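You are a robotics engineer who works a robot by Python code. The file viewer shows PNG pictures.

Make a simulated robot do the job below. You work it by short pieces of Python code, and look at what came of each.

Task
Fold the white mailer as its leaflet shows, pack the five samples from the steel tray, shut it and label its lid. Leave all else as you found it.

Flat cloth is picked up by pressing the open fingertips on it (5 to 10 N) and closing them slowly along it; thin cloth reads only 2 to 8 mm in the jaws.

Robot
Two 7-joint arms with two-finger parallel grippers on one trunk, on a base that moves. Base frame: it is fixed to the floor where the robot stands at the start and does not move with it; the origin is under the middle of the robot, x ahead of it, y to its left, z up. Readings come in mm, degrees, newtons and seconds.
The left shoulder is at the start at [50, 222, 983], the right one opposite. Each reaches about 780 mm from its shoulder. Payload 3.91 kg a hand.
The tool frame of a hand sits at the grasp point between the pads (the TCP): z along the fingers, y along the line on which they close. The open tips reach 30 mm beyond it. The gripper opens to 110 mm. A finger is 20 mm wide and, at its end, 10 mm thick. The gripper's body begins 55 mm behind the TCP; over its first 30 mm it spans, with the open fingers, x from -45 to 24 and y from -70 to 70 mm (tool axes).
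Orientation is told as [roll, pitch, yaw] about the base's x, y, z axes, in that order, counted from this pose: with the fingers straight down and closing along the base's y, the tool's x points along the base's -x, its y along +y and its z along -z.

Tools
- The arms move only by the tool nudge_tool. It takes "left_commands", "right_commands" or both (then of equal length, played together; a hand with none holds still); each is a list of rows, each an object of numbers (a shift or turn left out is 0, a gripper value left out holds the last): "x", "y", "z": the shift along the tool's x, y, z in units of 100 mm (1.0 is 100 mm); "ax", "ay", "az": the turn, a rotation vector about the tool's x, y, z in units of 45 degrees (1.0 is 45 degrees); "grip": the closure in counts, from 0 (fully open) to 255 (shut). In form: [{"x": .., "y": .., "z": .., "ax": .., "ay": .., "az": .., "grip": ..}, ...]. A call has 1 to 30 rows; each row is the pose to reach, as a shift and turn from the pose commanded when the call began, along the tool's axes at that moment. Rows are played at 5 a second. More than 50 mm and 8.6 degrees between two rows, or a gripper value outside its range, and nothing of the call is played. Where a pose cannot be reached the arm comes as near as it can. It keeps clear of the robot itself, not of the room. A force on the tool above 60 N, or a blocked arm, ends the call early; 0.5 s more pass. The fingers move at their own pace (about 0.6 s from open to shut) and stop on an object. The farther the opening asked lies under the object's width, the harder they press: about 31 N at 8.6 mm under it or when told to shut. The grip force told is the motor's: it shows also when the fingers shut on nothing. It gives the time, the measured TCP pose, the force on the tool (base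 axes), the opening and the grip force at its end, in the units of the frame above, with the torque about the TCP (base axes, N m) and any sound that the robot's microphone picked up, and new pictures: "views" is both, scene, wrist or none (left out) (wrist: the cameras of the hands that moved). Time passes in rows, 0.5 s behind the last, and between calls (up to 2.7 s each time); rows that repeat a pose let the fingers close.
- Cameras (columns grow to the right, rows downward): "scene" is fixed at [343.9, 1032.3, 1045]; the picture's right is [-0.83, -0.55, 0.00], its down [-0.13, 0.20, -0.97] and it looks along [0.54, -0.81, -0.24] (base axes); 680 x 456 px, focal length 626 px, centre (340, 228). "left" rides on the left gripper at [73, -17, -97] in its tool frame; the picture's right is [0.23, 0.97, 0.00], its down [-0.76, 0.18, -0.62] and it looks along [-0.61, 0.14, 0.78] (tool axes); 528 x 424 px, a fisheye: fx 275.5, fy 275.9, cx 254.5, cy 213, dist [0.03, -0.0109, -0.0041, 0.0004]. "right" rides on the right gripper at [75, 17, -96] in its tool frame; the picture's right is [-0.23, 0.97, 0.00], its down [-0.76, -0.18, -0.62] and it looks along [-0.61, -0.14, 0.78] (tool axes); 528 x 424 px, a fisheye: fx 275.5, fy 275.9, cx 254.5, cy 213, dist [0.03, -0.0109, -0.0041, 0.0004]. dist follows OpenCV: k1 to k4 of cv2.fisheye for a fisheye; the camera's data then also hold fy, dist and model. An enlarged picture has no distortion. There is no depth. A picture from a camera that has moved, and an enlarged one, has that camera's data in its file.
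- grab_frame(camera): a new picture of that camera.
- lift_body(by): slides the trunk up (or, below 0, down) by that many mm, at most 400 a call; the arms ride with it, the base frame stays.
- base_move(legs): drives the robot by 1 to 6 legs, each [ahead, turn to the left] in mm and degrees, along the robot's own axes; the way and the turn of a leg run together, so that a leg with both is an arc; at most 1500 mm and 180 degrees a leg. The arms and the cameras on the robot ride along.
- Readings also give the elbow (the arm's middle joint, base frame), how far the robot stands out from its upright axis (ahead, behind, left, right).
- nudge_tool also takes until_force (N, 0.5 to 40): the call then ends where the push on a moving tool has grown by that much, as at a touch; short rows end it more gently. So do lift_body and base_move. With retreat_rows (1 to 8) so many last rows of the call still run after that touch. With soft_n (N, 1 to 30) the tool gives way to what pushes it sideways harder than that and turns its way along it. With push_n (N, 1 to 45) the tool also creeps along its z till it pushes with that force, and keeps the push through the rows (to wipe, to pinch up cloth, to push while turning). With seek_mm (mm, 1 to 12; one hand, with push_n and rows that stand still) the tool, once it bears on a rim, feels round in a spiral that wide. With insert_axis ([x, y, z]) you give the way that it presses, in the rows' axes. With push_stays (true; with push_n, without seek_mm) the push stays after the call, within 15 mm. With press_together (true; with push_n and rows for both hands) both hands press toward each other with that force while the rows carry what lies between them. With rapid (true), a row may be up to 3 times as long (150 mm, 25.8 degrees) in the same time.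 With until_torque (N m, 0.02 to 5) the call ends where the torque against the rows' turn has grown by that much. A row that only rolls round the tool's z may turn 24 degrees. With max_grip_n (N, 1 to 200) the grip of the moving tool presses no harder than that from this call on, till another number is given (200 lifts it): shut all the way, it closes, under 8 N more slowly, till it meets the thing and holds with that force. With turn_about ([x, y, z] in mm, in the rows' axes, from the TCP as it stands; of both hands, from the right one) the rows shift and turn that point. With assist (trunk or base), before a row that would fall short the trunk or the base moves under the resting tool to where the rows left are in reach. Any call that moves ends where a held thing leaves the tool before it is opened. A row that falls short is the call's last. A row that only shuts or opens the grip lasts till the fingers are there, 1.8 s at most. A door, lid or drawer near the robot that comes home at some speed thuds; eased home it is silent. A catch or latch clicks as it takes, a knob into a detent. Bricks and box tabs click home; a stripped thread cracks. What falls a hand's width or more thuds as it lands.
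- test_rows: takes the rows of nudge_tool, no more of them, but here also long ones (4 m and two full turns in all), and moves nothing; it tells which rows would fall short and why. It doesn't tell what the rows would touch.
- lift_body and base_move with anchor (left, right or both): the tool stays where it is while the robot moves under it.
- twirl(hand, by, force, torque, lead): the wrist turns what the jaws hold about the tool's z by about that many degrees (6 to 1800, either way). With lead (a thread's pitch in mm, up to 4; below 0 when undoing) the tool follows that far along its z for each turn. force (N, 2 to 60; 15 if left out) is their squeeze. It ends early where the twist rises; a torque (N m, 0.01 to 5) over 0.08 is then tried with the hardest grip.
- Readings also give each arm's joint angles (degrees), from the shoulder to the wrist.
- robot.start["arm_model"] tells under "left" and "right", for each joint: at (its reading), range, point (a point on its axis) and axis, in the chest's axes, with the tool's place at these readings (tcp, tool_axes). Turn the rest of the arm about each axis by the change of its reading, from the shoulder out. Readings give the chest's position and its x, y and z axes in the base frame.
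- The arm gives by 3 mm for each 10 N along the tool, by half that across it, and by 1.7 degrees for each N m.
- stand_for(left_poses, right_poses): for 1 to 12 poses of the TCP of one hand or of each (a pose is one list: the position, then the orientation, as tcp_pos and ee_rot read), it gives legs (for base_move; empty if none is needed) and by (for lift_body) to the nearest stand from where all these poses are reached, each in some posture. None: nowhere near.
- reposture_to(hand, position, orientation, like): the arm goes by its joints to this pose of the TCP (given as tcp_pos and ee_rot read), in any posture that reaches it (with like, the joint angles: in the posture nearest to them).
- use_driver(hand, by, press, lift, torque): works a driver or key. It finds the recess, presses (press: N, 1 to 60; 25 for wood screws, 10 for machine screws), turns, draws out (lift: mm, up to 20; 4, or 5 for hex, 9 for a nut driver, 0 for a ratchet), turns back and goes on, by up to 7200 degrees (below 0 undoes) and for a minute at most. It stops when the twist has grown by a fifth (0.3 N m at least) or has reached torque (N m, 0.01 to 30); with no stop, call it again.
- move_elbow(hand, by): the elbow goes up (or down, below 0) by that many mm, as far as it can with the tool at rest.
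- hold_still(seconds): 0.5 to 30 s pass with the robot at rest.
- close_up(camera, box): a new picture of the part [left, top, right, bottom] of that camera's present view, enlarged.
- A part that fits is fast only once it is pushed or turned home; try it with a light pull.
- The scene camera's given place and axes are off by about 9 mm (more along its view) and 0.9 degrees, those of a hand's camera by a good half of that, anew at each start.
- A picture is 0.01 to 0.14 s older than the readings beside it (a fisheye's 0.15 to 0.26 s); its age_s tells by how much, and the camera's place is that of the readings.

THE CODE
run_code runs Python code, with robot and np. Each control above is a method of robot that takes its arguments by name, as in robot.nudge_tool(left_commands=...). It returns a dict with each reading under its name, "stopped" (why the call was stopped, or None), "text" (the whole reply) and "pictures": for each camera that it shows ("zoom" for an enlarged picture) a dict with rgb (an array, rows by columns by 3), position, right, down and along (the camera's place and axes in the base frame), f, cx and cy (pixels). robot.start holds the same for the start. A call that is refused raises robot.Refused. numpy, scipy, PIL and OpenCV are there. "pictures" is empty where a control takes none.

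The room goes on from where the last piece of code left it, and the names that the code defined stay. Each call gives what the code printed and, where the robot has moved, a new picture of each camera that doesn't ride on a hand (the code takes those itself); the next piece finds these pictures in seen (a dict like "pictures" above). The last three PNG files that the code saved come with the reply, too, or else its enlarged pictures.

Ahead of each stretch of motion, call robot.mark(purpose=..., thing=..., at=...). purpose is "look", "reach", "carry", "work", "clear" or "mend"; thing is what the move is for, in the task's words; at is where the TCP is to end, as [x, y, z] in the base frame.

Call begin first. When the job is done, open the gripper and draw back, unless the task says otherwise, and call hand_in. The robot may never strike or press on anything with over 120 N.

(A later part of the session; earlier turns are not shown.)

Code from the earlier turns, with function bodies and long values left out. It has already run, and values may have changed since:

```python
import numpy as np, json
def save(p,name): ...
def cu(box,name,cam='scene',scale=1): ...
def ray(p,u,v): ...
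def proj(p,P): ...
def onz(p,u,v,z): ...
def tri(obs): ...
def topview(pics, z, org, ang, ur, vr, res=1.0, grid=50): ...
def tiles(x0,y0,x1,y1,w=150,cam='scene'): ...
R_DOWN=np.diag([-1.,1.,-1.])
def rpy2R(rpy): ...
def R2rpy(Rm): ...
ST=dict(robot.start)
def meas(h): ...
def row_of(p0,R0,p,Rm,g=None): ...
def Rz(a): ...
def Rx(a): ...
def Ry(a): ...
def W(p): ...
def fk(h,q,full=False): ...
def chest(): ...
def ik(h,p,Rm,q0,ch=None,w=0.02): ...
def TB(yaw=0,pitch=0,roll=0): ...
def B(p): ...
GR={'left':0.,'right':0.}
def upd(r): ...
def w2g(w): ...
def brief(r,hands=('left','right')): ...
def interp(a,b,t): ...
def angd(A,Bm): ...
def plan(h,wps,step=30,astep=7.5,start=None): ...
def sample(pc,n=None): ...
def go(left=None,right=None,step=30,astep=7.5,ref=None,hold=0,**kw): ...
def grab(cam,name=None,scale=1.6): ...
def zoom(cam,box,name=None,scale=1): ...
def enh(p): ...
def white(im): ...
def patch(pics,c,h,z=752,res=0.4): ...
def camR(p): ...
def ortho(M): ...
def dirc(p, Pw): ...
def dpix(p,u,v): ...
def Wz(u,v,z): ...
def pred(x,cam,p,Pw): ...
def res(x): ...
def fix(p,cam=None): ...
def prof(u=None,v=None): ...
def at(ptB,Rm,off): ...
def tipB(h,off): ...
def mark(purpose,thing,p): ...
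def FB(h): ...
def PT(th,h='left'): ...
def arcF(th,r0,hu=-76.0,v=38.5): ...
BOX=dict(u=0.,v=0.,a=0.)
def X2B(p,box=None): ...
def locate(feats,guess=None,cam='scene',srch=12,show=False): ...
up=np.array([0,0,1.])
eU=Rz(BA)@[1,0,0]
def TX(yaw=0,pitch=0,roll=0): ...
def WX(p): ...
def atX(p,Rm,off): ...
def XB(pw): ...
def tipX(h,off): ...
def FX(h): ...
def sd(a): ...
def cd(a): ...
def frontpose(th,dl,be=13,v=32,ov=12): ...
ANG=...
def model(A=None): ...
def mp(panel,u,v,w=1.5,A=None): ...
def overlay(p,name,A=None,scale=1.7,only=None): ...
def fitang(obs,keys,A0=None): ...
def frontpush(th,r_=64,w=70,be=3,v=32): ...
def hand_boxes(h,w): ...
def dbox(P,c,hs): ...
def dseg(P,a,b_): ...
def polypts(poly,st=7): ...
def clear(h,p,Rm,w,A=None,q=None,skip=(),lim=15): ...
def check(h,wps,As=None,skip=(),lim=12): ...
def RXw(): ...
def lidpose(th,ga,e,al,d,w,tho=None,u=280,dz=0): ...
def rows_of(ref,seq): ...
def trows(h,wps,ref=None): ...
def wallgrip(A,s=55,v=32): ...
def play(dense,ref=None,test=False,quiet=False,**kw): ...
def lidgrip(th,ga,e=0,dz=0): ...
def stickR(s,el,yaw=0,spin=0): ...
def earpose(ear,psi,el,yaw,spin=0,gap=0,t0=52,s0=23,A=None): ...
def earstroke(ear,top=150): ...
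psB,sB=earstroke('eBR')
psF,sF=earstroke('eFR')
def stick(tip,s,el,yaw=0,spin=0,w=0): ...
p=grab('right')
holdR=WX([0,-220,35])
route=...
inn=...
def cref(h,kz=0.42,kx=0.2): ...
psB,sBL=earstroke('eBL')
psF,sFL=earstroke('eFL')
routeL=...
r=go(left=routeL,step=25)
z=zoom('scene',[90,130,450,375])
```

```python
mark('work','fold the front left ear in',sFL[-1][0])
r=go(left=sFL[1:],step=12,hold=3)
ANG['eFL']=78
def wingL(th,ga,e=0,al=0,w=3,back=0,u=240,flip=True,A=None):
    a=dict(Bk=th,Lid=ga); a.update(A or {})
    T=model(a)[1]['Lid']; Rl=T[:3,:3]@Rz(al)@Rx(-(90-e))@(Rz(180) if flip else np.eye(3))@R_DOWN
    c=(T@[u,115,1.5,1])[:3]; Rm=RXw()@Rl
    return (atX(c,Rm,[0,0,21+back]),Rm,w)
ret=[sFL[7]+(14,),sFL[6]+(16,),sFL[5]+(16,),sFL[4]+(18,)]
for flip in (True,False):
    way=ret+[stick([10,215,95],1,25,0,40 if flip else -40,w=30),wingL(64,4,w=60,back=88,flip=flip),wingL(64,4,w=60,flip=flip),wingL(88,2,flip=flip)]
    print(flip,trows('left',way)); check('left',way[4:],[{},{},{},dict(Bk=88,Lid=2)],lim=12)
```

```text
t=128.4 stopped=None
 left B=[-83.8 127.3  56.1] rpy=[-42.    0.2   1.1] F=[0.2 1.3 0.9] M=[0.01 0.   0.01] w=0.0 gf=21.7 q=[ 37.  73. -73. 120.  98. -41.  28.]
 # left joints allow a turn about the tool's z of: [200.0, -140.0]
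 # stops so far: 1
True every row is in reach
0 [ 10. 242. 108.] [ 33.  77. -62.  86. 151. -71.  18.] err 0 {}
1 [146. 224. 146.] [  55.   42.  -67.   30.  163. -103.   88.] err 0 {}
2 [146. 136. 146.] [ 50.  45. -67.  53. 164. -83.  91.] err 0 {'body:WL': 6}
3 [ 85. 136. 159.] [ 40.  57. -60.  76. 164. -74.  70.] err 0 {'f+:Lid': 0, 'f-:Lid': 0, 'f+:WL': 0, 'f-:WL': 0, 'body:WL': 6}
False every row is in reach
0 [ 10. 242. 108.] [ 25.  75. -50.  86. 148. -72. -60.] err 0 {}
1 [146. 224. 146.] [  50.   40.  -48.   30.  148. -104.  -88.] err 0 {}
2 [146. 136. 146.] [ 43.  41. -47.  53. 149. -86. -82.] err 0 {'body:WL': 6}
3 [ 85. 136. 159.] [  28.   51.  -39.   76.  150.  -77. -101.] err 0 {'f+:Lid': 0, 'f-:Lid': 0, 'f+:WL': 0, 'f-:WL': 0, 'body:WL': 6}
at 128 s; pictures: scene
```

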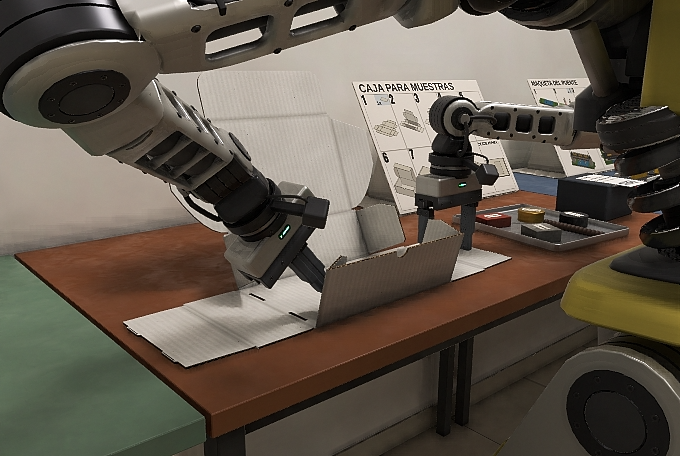

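```python
_play0=play
def play(dense,ref=None,**kw):
    # keep changes of the opening at 3.5 mm or more per row
    for h,d in dense.items():
        last=GR[h]; fin=d[-1][2]; out=[]
        for p,Rm,g in d:
            if abs(g-last)>=8.2 and (abs(fin-g)>=8.2 or g==fin or abs(fin-g)<1e-6): last=g
            elif abs(g-last)>=8.2: last=fin
            out.append((p,Rm,last))
        dense[h]=out
    return _play0(dense,ref=ref,**kw)
WG=dict(al=-12,u=245)
way=ret+[stick([10,215,95],1,28,0,40,w=30),wingL(64,4,w=64,back=92,**WG),wingL(64,4,w=64,back=2,**WG)+(20,)]
check('left',way[4:]+[wingL(89,2,**WG)],[{},{},{},dict(Bk=89,Lid=2)],lim=12)
mark('reach','lid wing',way[-1][0])
r=go(left=way[:-1],step=28,quiet=True)
p=grab('left'); overlay(p,'a.png',scale=1.6)
z=zoom('scene',[130,150,530,375]); z['scale']=2; overlay(z,'b.png',scale=2);
```

```text
0 [ 10. 241. 109.] [ 35.  78. -63.  88. 148. -69.  20.] err 0 {}
1 [157. 226. 172.] [  63.   44.  -71.   34.  155. -101.   93.] err 0 {}
2 [150. 137. 155.] [ 58.  46. -72.  55. 155. -83.  97.] err 0 {'body:WL': 1}
3 [ 82. 136. 169.] [ 47.  63. -66.  85. 157. -66.  76.] err 0 {'f+:Lid': 0, 'f-:Lid': 0, 'f+:WL': 0, 'f-:WL': 0, 'body:WL': -1}
at 133 s; pictures: scene, a.png, b.png
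```

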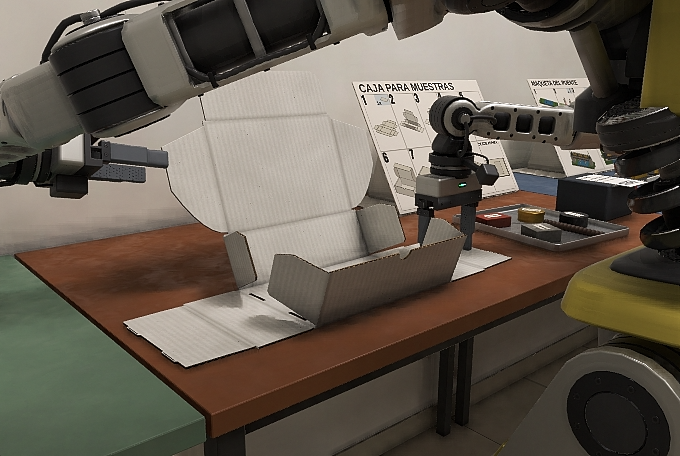

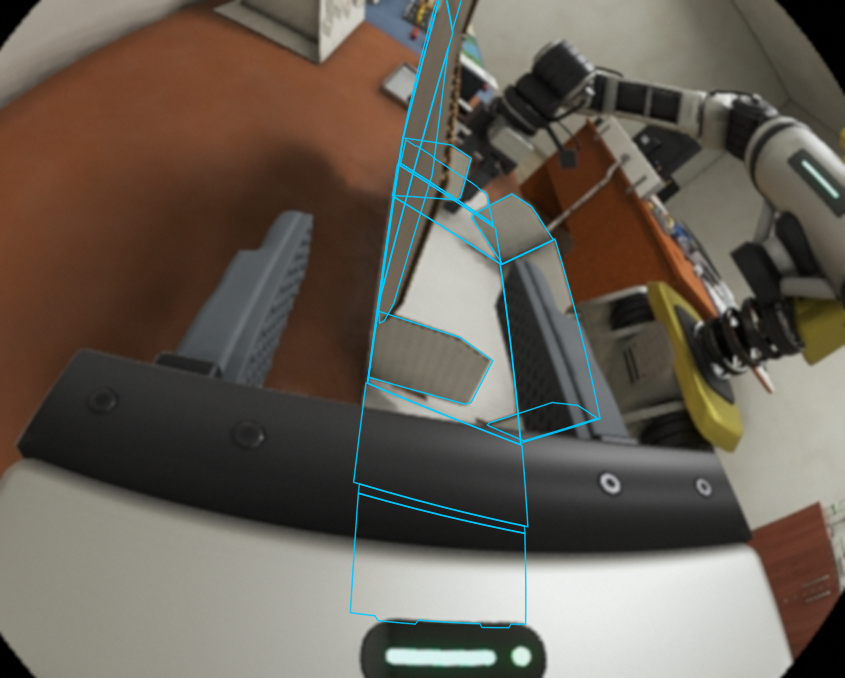

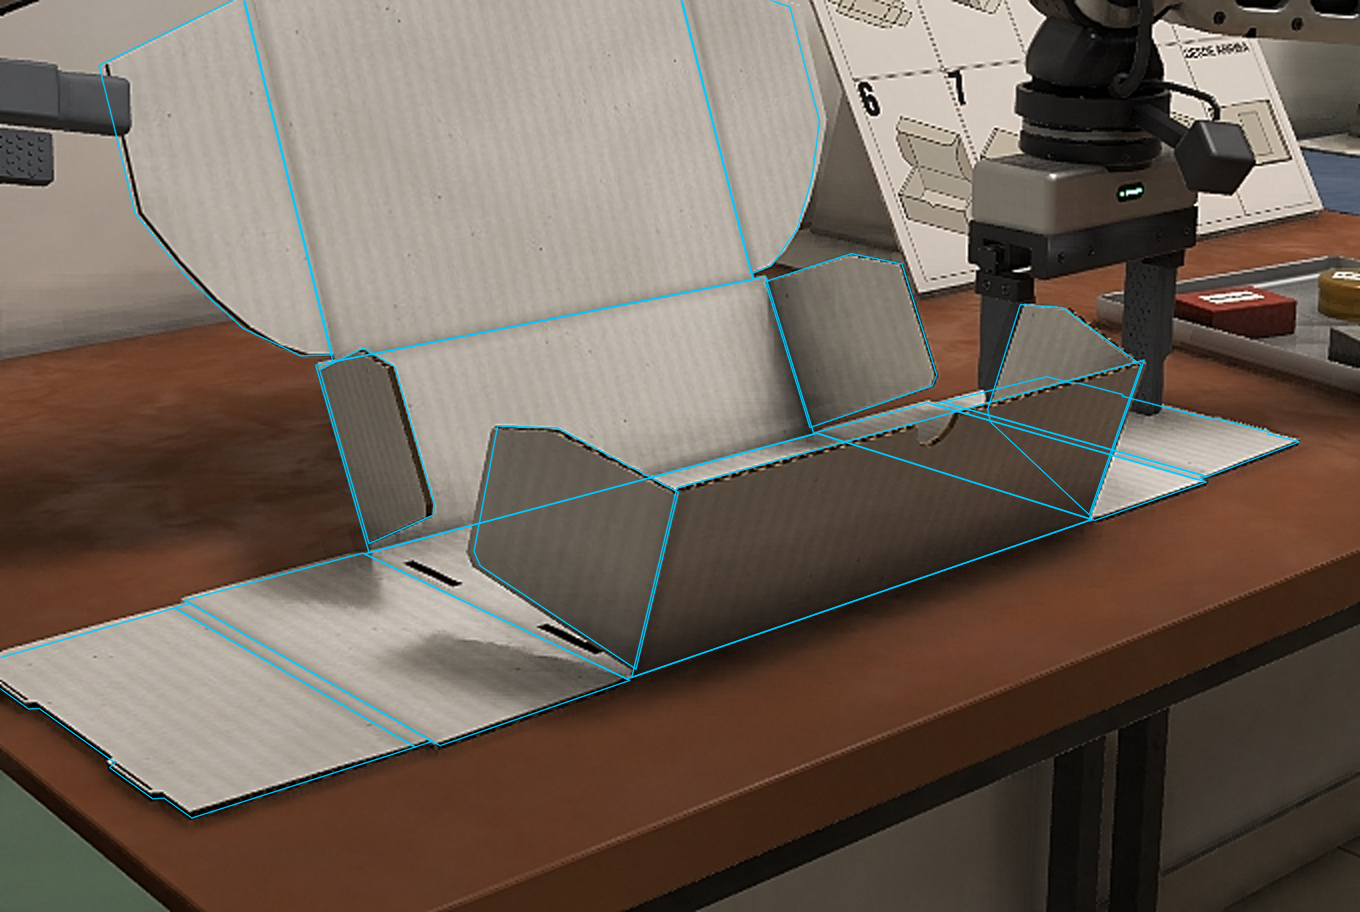

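```python
ANG.update(eFL=79,eBL=81)
def off_y(w_,dy): return (w_[0]+w_[1][:,1]*dy,w_[1],w_[2])
gL=wingL(89,2.5,back=4,**WG)
# which finger is behind the lid
sgn=np.sign(gL[1][:,1]@eU); print(sgn)
way=[wingL(64,4,w=64,back=12,**WG)+(20,), off_y(wingL(68,5,w=50,back=4,**WG),-sgn*16)+(14,), off_y(wingL(78,6,w=30,back=4,**WG),-sgn*13)+(14,), off_y(wingL(87,5,w=14,back=4,**WG),-sgn*5)+(12,), (gL[0],gL[1],0,5)]
mark('work','hold the back wall upright by the lid wing',gL[0])
r=go(left=way,hold=2); brief(r,('right',))
ANG.update(Bk=89,Lid=2.5)
p=grab('left'); overlay(p,'a.png',scale=1.6)
z=zoom('scene',[130,150,530,375]); z['scale']=2; overlay(z,'b.png',scale=2);
```

```text
-1.0
t=135.7 stopped=None
 left B=[ 51.7 163.8 169.1] rpy=[-8.8 77.9 82.1] F=[ 0.8 -2.7 -0.5] M=[-0.02 -0.06  0.01] w=2.3 gf=31.6 q=[ 33.  58. -43.  85. 144. -71.  84.]
 # left joints allow a turn about the tool's z of: [270.0, -100.0]
 # stops so far: 1
t=135.7 stopped=None
 right B=[ -21.8 -193.9   32.5] rpy=[ 0.  -0.4  1.4] F=[-4.9 -3.9 29.1] M=[-0.07  0.24 -0.03] w=89.5 gf=0.0 q=[  41.   38.  -65.  112. -128.   95. -118.]
 # left joints allow a turn about the tool's z of: [270.0, -100.0]
 # stops so far: 1
at 136 s; pictures: scene, a.png, b.png
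```

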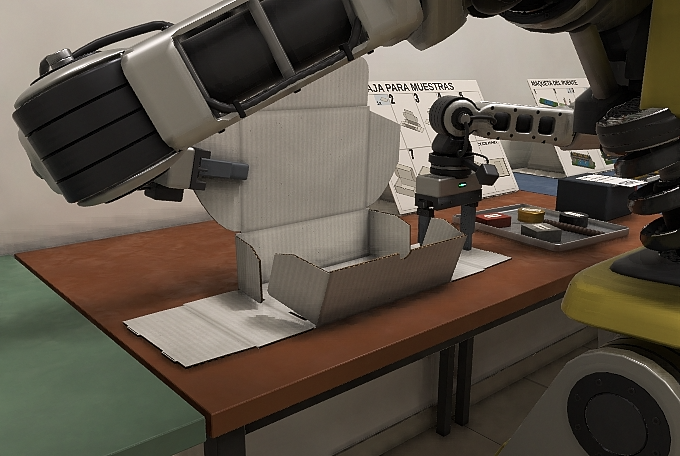

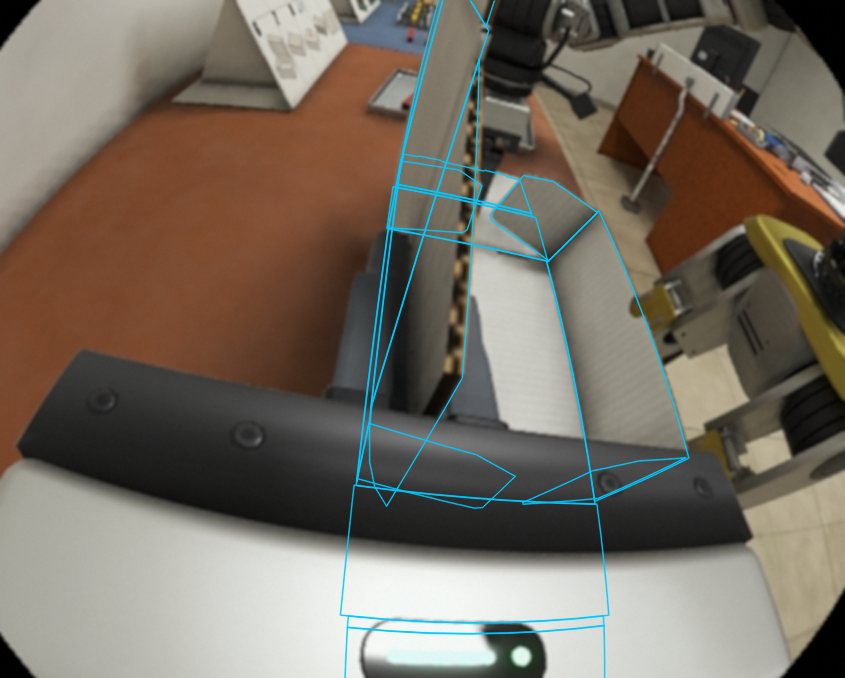

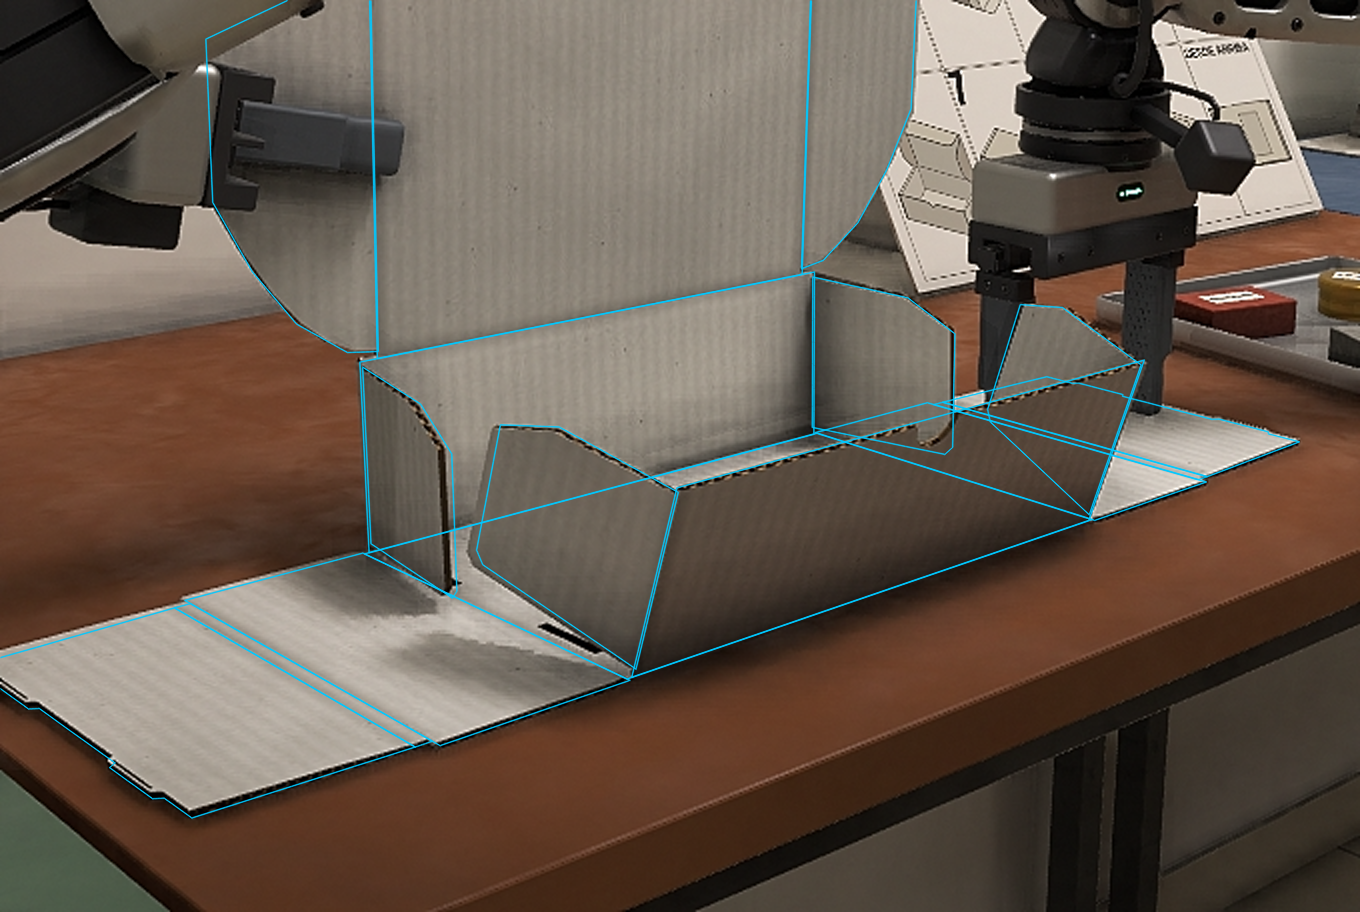

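```python
def flapA(n,S,ph):
    return {'S'+n:S,'r1'+n:ph/2,'r2'+n:ph/2}
def flappose(n,S,ph,rho,el,w=None,U=8,gap=0,og=1.0,A=None):
    s=1 if n=='L' else -1; a=dict(A or {}); a.update(flapA(n,S,ph)); polys,Ts=model(a); T=Ts['I'+n]; nrm=-T[:3,2]
    P=np.vstack([polypts(polys['I'+n],2.5)]); P=P[np.abs(P[:,0]-U)<14]
    Rl=stickR(s,el); yin=-s*Rl[:,1]          # from the tool's middle toward the inner finger
    c=(T@[U,s*(210.1+rho),1.5,1])[:3]        # aim: middle of the inner fingertip
    fb=[((0,0,-12.5),(10,5,12.5)),((0,2.5,-55),(11,7.5,30))]
    M=np.stack([Rl[:,0],yin,Rl[:,2]],1); lo,hi=0,70
    for _ in range(14):
        m=(lo+hi)/2; L_=(P-(c+nrm*m))@M
        d=min(dbox(L_,np.array(cc),np.array(hs)).min() for cc,hs in fb)-1.5
        if d<0: lo=m
        else: hi=m
    pad=c+nrm*(hi+gap)-yin*5                 # tip edge of the inner pad
    if w is None:                            # outer pad's tip edge on the outer wall
        To=Ts['S'+n]; no=-To[:3,2]; po=(To@[U,s*150,0,1])[:3]
        w=((pad-po)@no-og)/(yin@no)
    tcp=pad-yin*w/2-Rl[:,2]*30
    return (WX(tcp),RXw()@Rl,float(w))
SEQ=[(13,17,62,42,0),(23,24,58,42,0),(36,20,50,42,0),(50,18,46,44,20),(65,20,46,48,42),(79,22,48,54,58),(90,26,52,60,66),(90,45,57,64,68),(90,65,58,67,68),(90,85,56,69,None),(90,100,55,72,None),(90,115,55,76,None),(90,130,55,80,None),(90,145,55,84,None),(90,160,55,88,None),(90,170,55,90,None)]
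fR=[flappose('R',*a) for a in SEQ]
for a,w in zip(SEQ,fR): print(a,XB(w[0]+w[1][:,2]*30).round(),round(w[2]))
check('right',fR,[dict(flapA('R',a[0],a[1]),eFR=90 if a[0]>70 else 78,eBR=90 if a[0]>30 else 80,F=72 if a[1]<60 else 88) for a in SEQ],lim=12)
```

```text
(13, 17, 62, 42, 0) [   8. -270.   40.] 0
(23, 24, 58, 42, 0) [   8. -250.   70.] 0
(36, 20, 50, 42, 0) [   8. -230.   86.] 0
(50, 18, 46, 44, 20) [   8. -212.   96.] 20
(65, 20, 46, 48, 42) [   8. -189.  106.] 42
(79, 22, 48, 54, 58) [   8. -164.  113.] 58
(90, 26, 52, 60, 66) [   8. -138.  115.] 66
(90, 45, 57, 64, 68) [   8. -120.  111.] 68
(90, 65, 58, 67, 68) [   8. -106.   96.] 68
(90, 85, 56, 69, None) [  8. -99.  79.] 62
(90, 100, 55, 72, None) [  8. -99.  67.] 61
(90, 115, 55, 76, None) [   8. -101.   56.] 57
(90, 130, 55, 80, None) [   8. -104.   46.] 50
(90, 145, 55, 84, None) [   8. -108.   37.] 40
(90, 160, 55, 88, None) [   8. -114.   30.] 29
(90, 170, 55, 90, None) [   8. -118.   27.] 20
0 [   8. -292.   60.] [   9.   50.  -20.  100.  -84.   76. -166.] err 0 {'f+:IR': 0, 'f-:IR': 10}
1 [   8. -273.   90.] [  12.   50.  -21.  106.  -85.   76. -159.] err 0 {'f+:IR': 0, 'f-:IR': 10}
2 [   8. -252.  106.] [  14.   49.  -22.  109.  -87.   77. -154.] err 0 {'f+:IR': 0, 'f-:IR': 10}
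3 [   8. -234.  117.] [  17.   47.  -24.  112.  -90.   77. -148.] err 0 {'f+:IR': 0}
4 [   8. -209.  129.] [  22.   44.  -28.  115.  -96.   80. -139.] err 0 {'f+:IR': 1}
5 [   8. -181.  137.] [  29.   40.  -34.  118. -103.   85. -130.] err 0 {'f+:IR': 0}
6 [   8. -153.  141.] [  35.   34.  -40.  118. -110.   91. -122.] err 0 {'f+:IR': 0}
7 [   8. -133.  138.] [  38.   29.  -45.  117. -114.   94. -118.] err 0 {'f+:IR': 0}
8 [   8. -118.  123.] [  39.   26.  -49.  115. -118.   95. -116.] err 0 {'f-:SR': 11, 'f-:rR': 11, 'f+:IR': 0}
9 [   8. -110.  107.] [  39.   25.  -51.  113. -121.   95. -116.] err 0 {'f-:eFR': 7, 'f-:eBR': 4, 'f-:SR': 1, 'f-:rR': 5, 'f+:IR': 0, 'f-:IR': 11}
10 [   8. -109.   96.] [  39.   24.  -53.  111. -123.   96. -116.] err 0 {'f-:eFR': 6, 'f-:eBR': 4, 'f-:SR': 1, 'f-:rR': 8, 'f+:IR': 0}
11 [   8. -108.   85.] [  40.   22.  -56.  109. -126.   98. -115.] err 0 {'f-:eFR': 6, 'f-:eBR': 4, 'f-:SR': 1, 'f-:rR': 8, 'f+:IR': 0}
12 [   8. -109.   75.] [  41.   21.  -59.  108. -128.  100. -114.] err 0 {'f-:eFR': 6, 'f-:eBR': 4, 'f-:SR': 1, 'f-:rR': 8, 'f+:IR': 0}
13 [   8. -111.   67.] [  42.   20.  -61.  106. -130.  102. -113.] err 0 {'f-:eFR': 5, 'f-:eBR': 4, 'f-:SR': 1, 'f-:rR': 6, 'f+:IR': 0}
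14 [   8. -115.   60.] [  43.   18.  -63.  104. -132.  104. -112.] err 0 {'f-:eFR': 5, 'f-:eBR': 4, 'f-:SR': 1, 'f-:rR': 3, 'f+:IR': 0, 'f-:IR': 9}
15 [   8. -118.   57.] [  43.   18.  -64.  104. -132.  105. -112.] err 0 {'f-:eFR': 5, 'f-:eBR': 4, 'f-:SR': 1, 'f+:rR': 9, 'f-:rR': 1, 'f+:IR': 0, 'f-:IR': 7}
at 136 s; pictures: none, as the robot has not moved
```

```python
def rolled(pose,ang,vc,lift=0,shift=(0,0)):
    c=WX([0,vc,0]); Rr=RXw()@Rx(ang)@RXw().T
    return (c+Rr@(pose[0]-c)+up*lift+RXw()@np.array([shift[0],shift[1],0]),Rr@pose[1])+tuple(pose[2:])
L0p=meas('left')+(255.,)
L1p=rolled(L0p,-10,125.6)
wr=[(WX([0,-228,70]),TX(0),70,18),stick([5,-290,62],-1,62,w=25),stick([8,-316,42],-1,45,w=0),stick([8,-304,33],-1,42,w=0)]
ent=(fR[0][0]-up*7,fR[0][1],0)
rollA=dict(roll=-10,lift=21.8)
check('right',wr+[ent],[{},{},{},rollA,rollA],lim=20)
ref={'right':cref('right')}
dR=sample(plan('right',wr,22,7,ref['right'])); n=len(dR); print(n)
dR+= [dR[-1]]*0
k0=n-4
dL=[interp(L0p,L1p,float(np.clip((i+1-k0)/4,0,1))) for i in range(n)]
mark('reach','under the right side flap (left hand tips the mailer)',ent[0])
r=play({'left':dL,'right':dR},ref=ref)
z=zoom('scene',[130,130,580,375]); z['scale']=2; overlay(z,'b.png',rollA,scale=2); p=grab('right'); overlay(p,'a.png',rollA,scale=1.6);
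```

```text
0 [  -0. -228.   70.] [  43.   40.  -62.  115. -123.  100. -117.] err 0 {}
1 [   5. -304.   88.] [  28.   62.  -42.  112.  -93.   74. -146.] err 0 {}
2 [   8. -337.   63.] [  16.   63.  -32.   98.  -73.   69. -172.] err 0 {}
3 [   8. -326.   53.] [   8.   52.  -18.   96.  -81.   78. -172.] err 0 {'body:tray': 14}
4 [   8. -292.   53.] [   9.   49.  -21.  100.  -85.   75. -167.] err 0 {'f+:IR': 5, 'f-:IR': 20, 'body:tray': 16}
10
t=138.3 stopped=None
 left B=[ 51.  194.3 164.1] rpy=[-40.6  87.2  50.5] F=[0.2 1.1 3.1] M=[ 0.19 -0.06  0.04] w=2.3 gf=31.5 q=[ 27.  54. -35.  76. 149. -81.  78.]
 right B=[ -14.5 -302.7   53.5] rpy=[47.7  0.5  0.8] F=[-0.6  0.7 -0.1] M=[-0.02 -0.01  0.02] w=0.0 gf=23.7 q=[  10.   57.  -25.   97.  -76.   72. -172.]
 # left joints allow a turn about the tool's z of: [270.0, -100.0]
 # right joints allow a turn about the tool's z of: [350.0, 0.0]
 # stops so far: 1
at 138 s; pictures: scene, b.png, a.png
```

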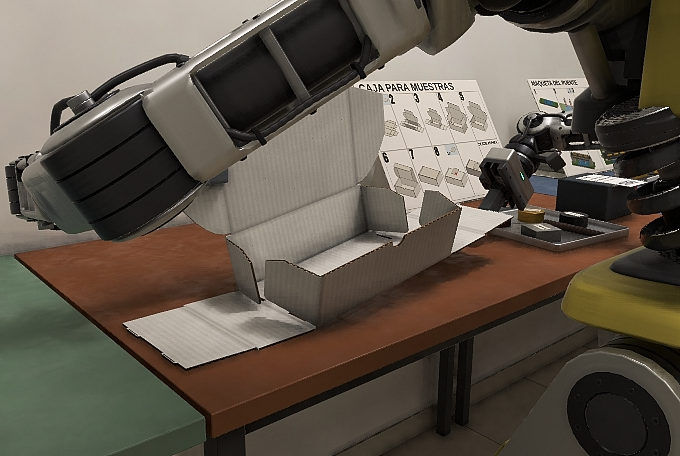

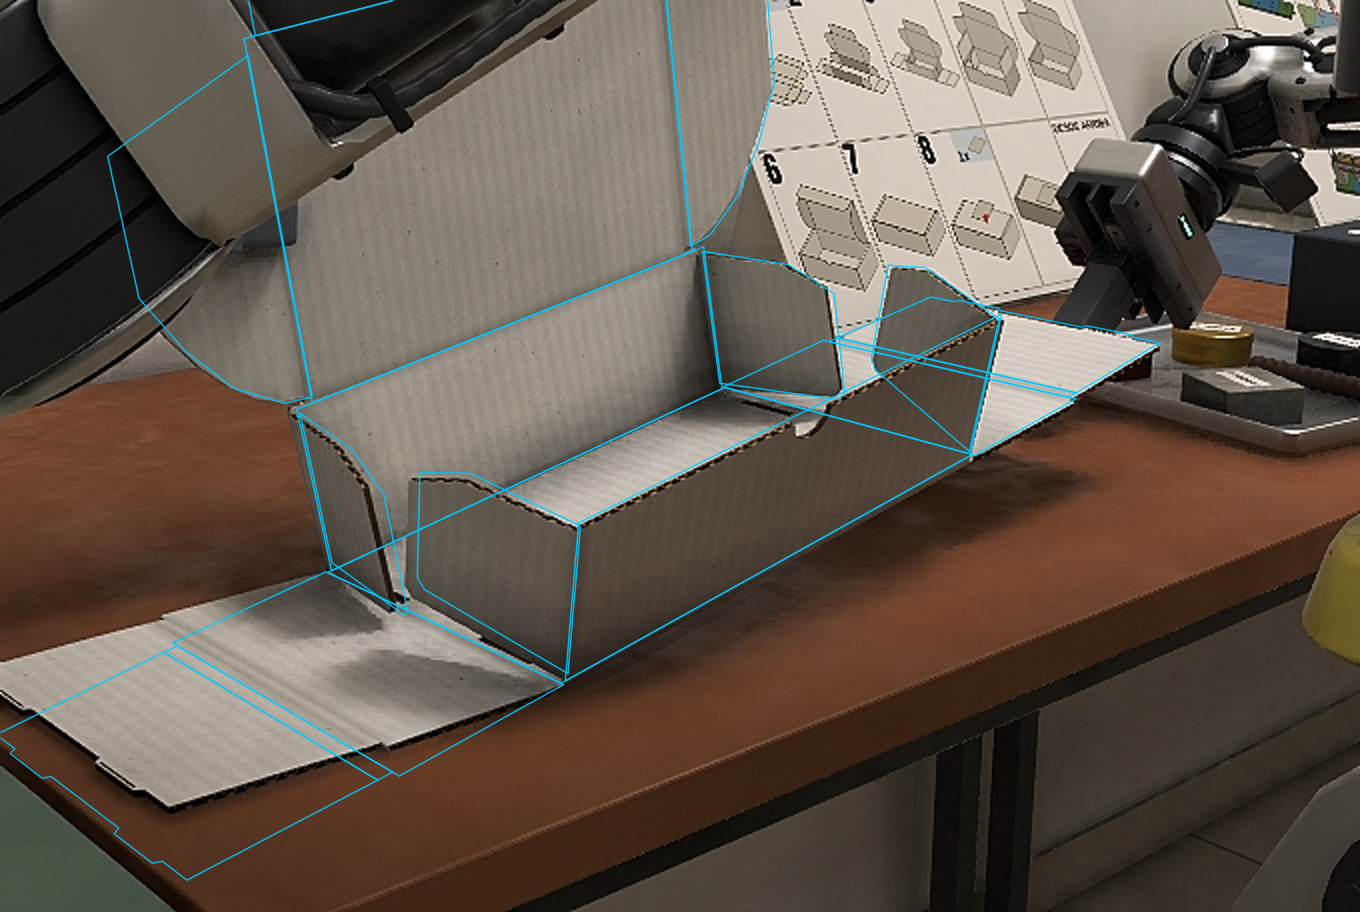

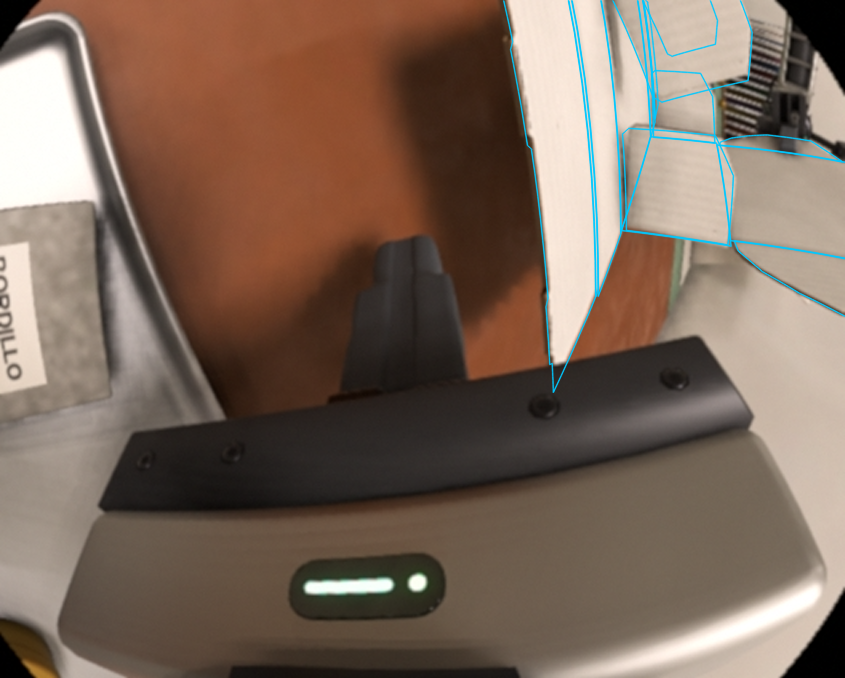

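```python
R0p=meas('right')+(255.,); Lm=meas('left')+(255.,)
L0d=(L0p[0]-up*0.7,L0p[1],255.)
dR=sample(plan('right',[ent],12)); n1=len(dR); dL=[Lm]*n1
for i in range(1,5):
    dL.append(interp(Lm,L0d,i/4)); dR.append(interp(dR[n1-1],(fR[0][0],fR[0][1],255.),max(0,(i-2)/2)))
d2=sample(plan('right',fR[1:3],11,start=fR[0][:2])); dR+=d2; dL+=[L0d]*len(d2)
mark('work','fold the right side wall up',fR[6][0])
r=play({'left':dL,'right':dR})
A=flapA('R',36,20)
z=zoom('scene',[330,130,570,290]); z['scale']=2; overlay(z,'b.png',A,scale=2); p=grab('right'); overlay(p,'a.png',A,scale=1.6);
```

```text
t=141.4 stopped=None
 left B=[ 53.3 164.7 169.1] rpy=[-8.  78.  83.2] F=[ 0.3  0.7 -0.1] M=[ 0.09 -0.02 -0.02] w=2.3 gf=31.5 q=[ 30.  56. -38.  85. 141. -72.  86.]
 right B=[ -15.5 -228.2  106.4] rpy=[48.   0.2  1.2] F=[-0.2 -0.8  0.8] M=[-0.01 -0.   -0.02] w=0.0 gf=24.2 q=[  17.   54.  -29.  110.  -82.   71. -154.]
 # left joints allow a turn about the tool's z of: [270.0, -100.0]
 # right joints allow a turn about the tool's z of: [330.0, -10.0]
 # stops so far: 1
at 141 s; pictures: scene, b.png, a.png
```

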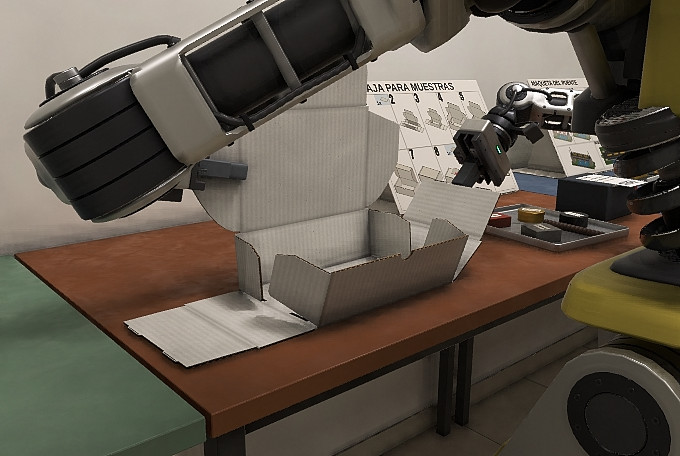

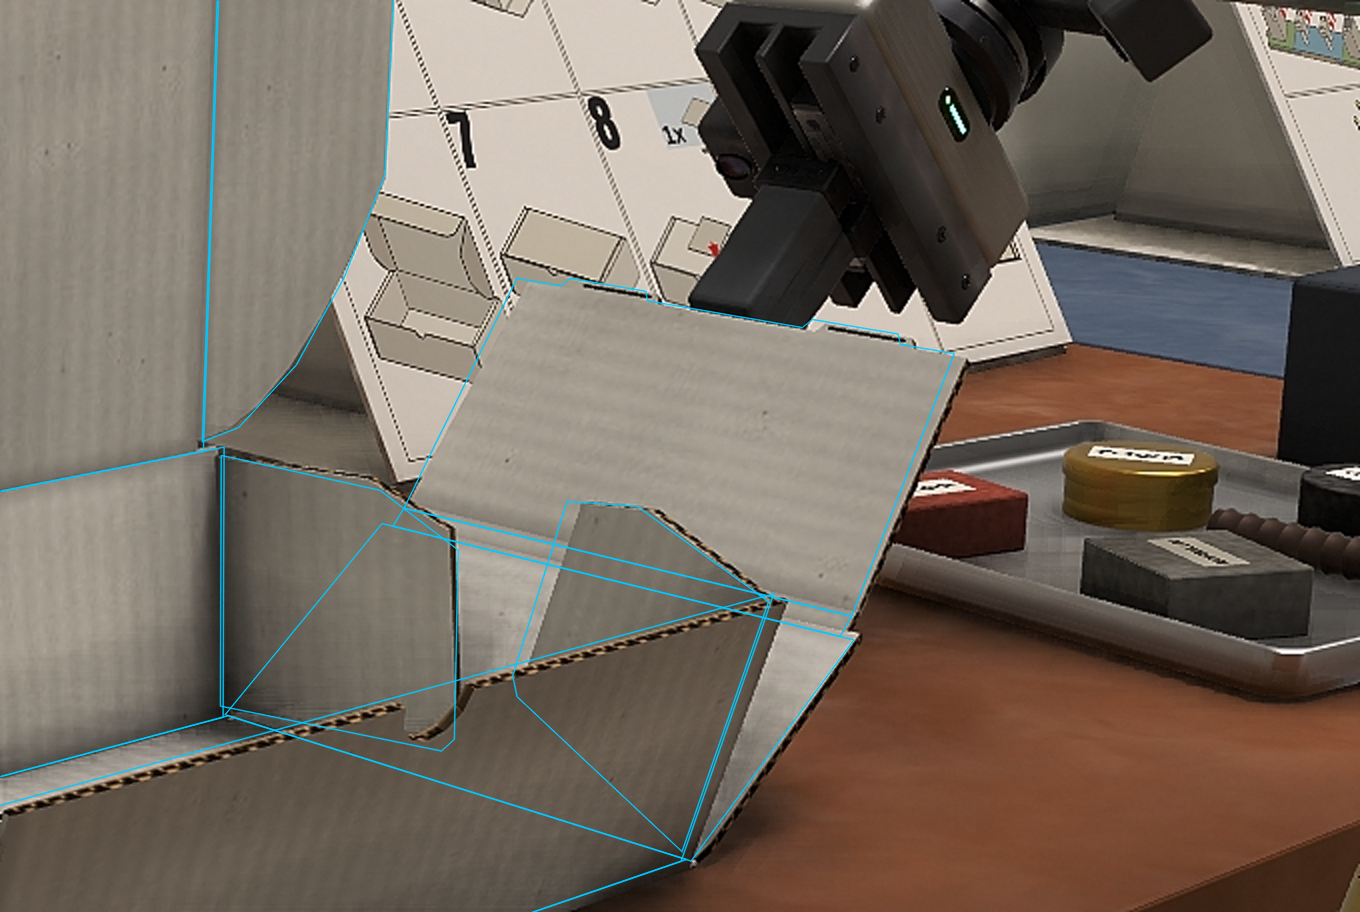

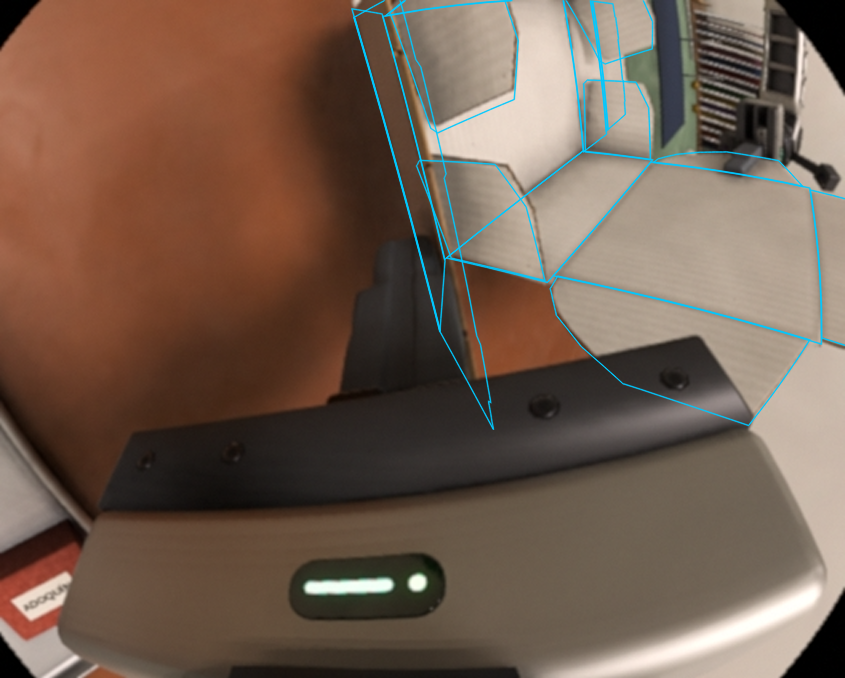

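```python
r=go(right=fR[3:9],step=11,hold=1); brief(r,('left',))
A=dict(flapA('R',90,65),eFR=90,eBR=90)
z=zoom('scene',[330,130,570,290]); z['scale']=2; overlay(z,'b.png',A,scale=2); p=grab('right'); overlay(p,'a.png',A,scale=1.6); z=zoom('left',[240,60,400,220]); z['scale']=1.7; overlay(z,'c.png',A,scale=1.7);
```

```text
t=144.5 stopped=None
 right B=[-15.4 -92.9 123.4] rpy=[23.  -0.3  0.9] F=[-1.  -2.4 -0.1] M=[0.04 0.05 0.11] w=67.8 gf=0.2 q=[  43.   30.  -54.  115. -115.   91. -113.]
 # right joints allow a turn about the tool's z of: [300.0, -60.0]
 # stops so far: 1
t=144.5 stopped=None
 left B=[ 53.  166.  168.7] rpy=[-8.4 77.9 82.8] F=[ 0.4  2.1 -0.6] M=[ 0.09  0.   -0.05] w=2.3 gf=31.0 q=[ 30.  56. -38.  85. 141. -72.  86.]
 # right joints allow a turn about the tool's z of: [300.0, -60.0]
 # stops so far: 1
at 144 s; pictures: scene, b.png, a.png, c.png
```

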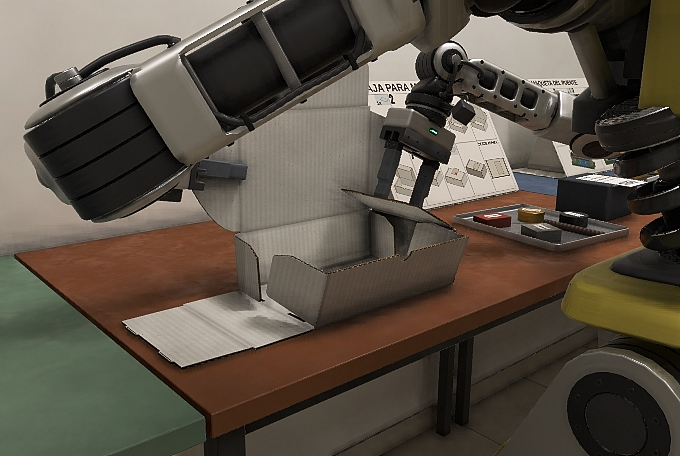

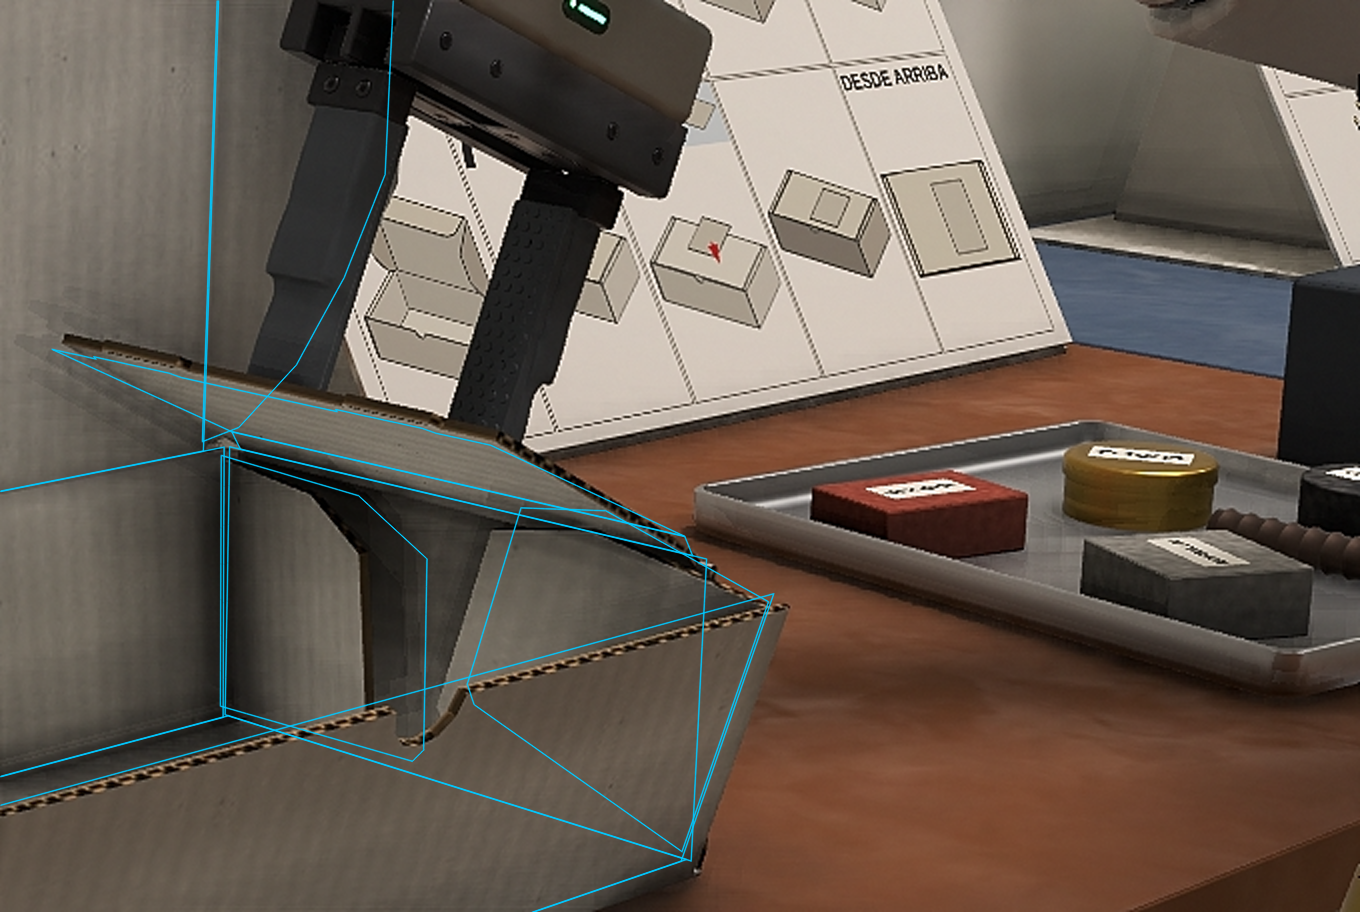

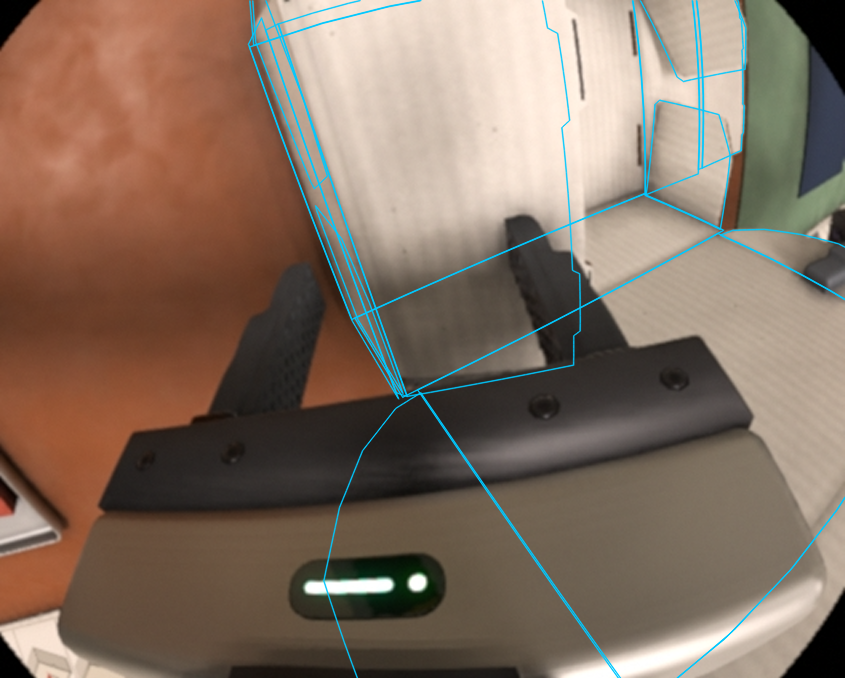

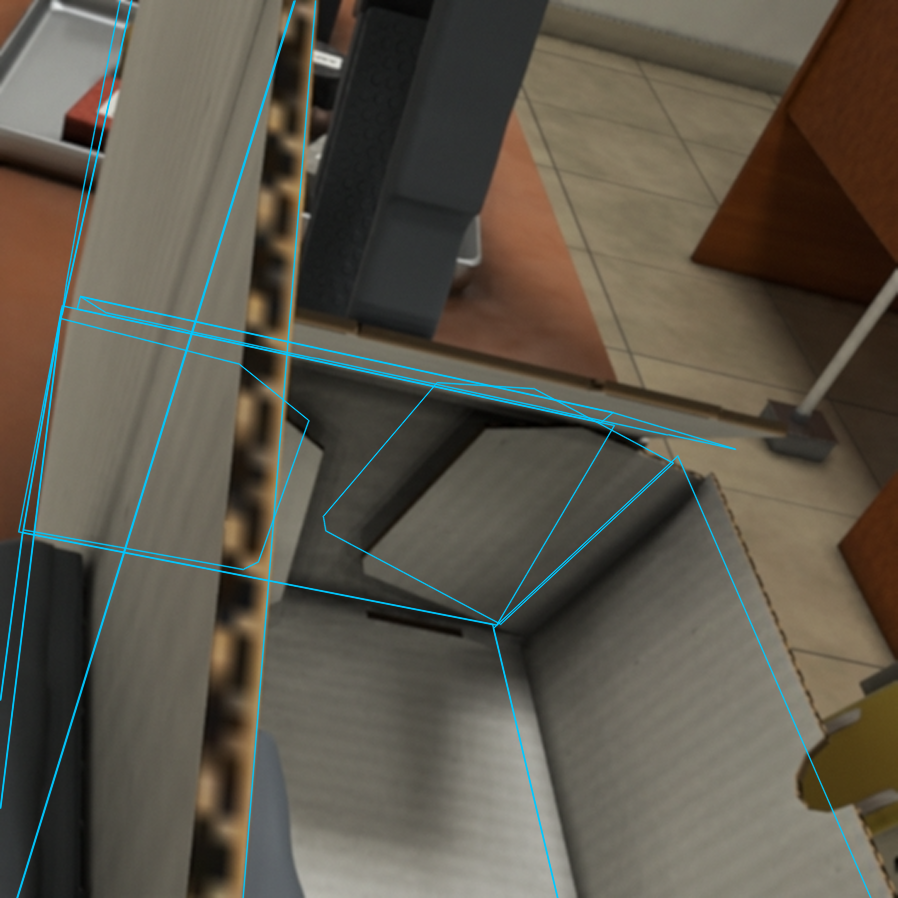

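```python
zs=zoom('scene',[330,130,570,290]); zs['scale']=2
zl=zoom('left',[240,60,400,220]); zl['scale']=1.7
za=zoom('scene',[115,225,325,375],'a.png',2)
ANG.update(A)
obs=[(zs,(362,548),'eBR',142,-200),(zs,(313,487),'eBR',155,-175),(zs,(490,531),'eFR',-142,-200),(zs,(788,607),'F',-159.5,-123.5),(zs,(699,868),'SR',-83.3,-128),(zs,(715,569),'SR',-83.3,-203.6),(zs,(63,338),'IR',76,-286.7),(zs,(499,436),'IR',-76,-286.7),
     (zl,(484,429),'eFR',-142,-200),(zl,(364,556),'eFR',-89,-200),(zl,(322,451),'eBR',142,-200),(zl,(712,477),'F',-159.5,-123.5),(zl,(368,614),'base',-26,-119.3,3),(zl,(462,634),'base',-60,-119.3,3),(zl,(788,430),'IR',-76,-286.7)]
fitang(obs,['u','v','a','F','Bk','eBR','eFR','SR','r1R'],dict(r2R=30))
print(BOX)
overlay(za,'a.png',scale=2); ANG['r2R']=30; overlay(zs,'b.png',scale=2);
zoom('scene',[425,195,485,255],'c.png',1.6);
```

```text
{'u': -33.8, 'v': 29.5, 'a': 0.3, 'F': 71.4, 'Bk': 83.9, 'eBR': 104.3, 'eFR': 101.9, 'SR': 90.6, 'r1R': 29.6} res [ 0.7  2.1 -2.2  3.4  6.2 -3.7  0.1  0.7  2.3 -2.6 -0.5  1.   1.9 -5.9  4.9 -8.4  0.2  1.8 -4.1  6.8 -1.6 -3.1 -0.8 -1.1 -3.7  3.8 -0.8  3.3 -4.4 12.9]
{'u': -33.848596103760435, 'v': 29.516302152858174, 'a': 0.3353680262223041}
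at 144 s; pictures: a.png, b.png, c.png
```

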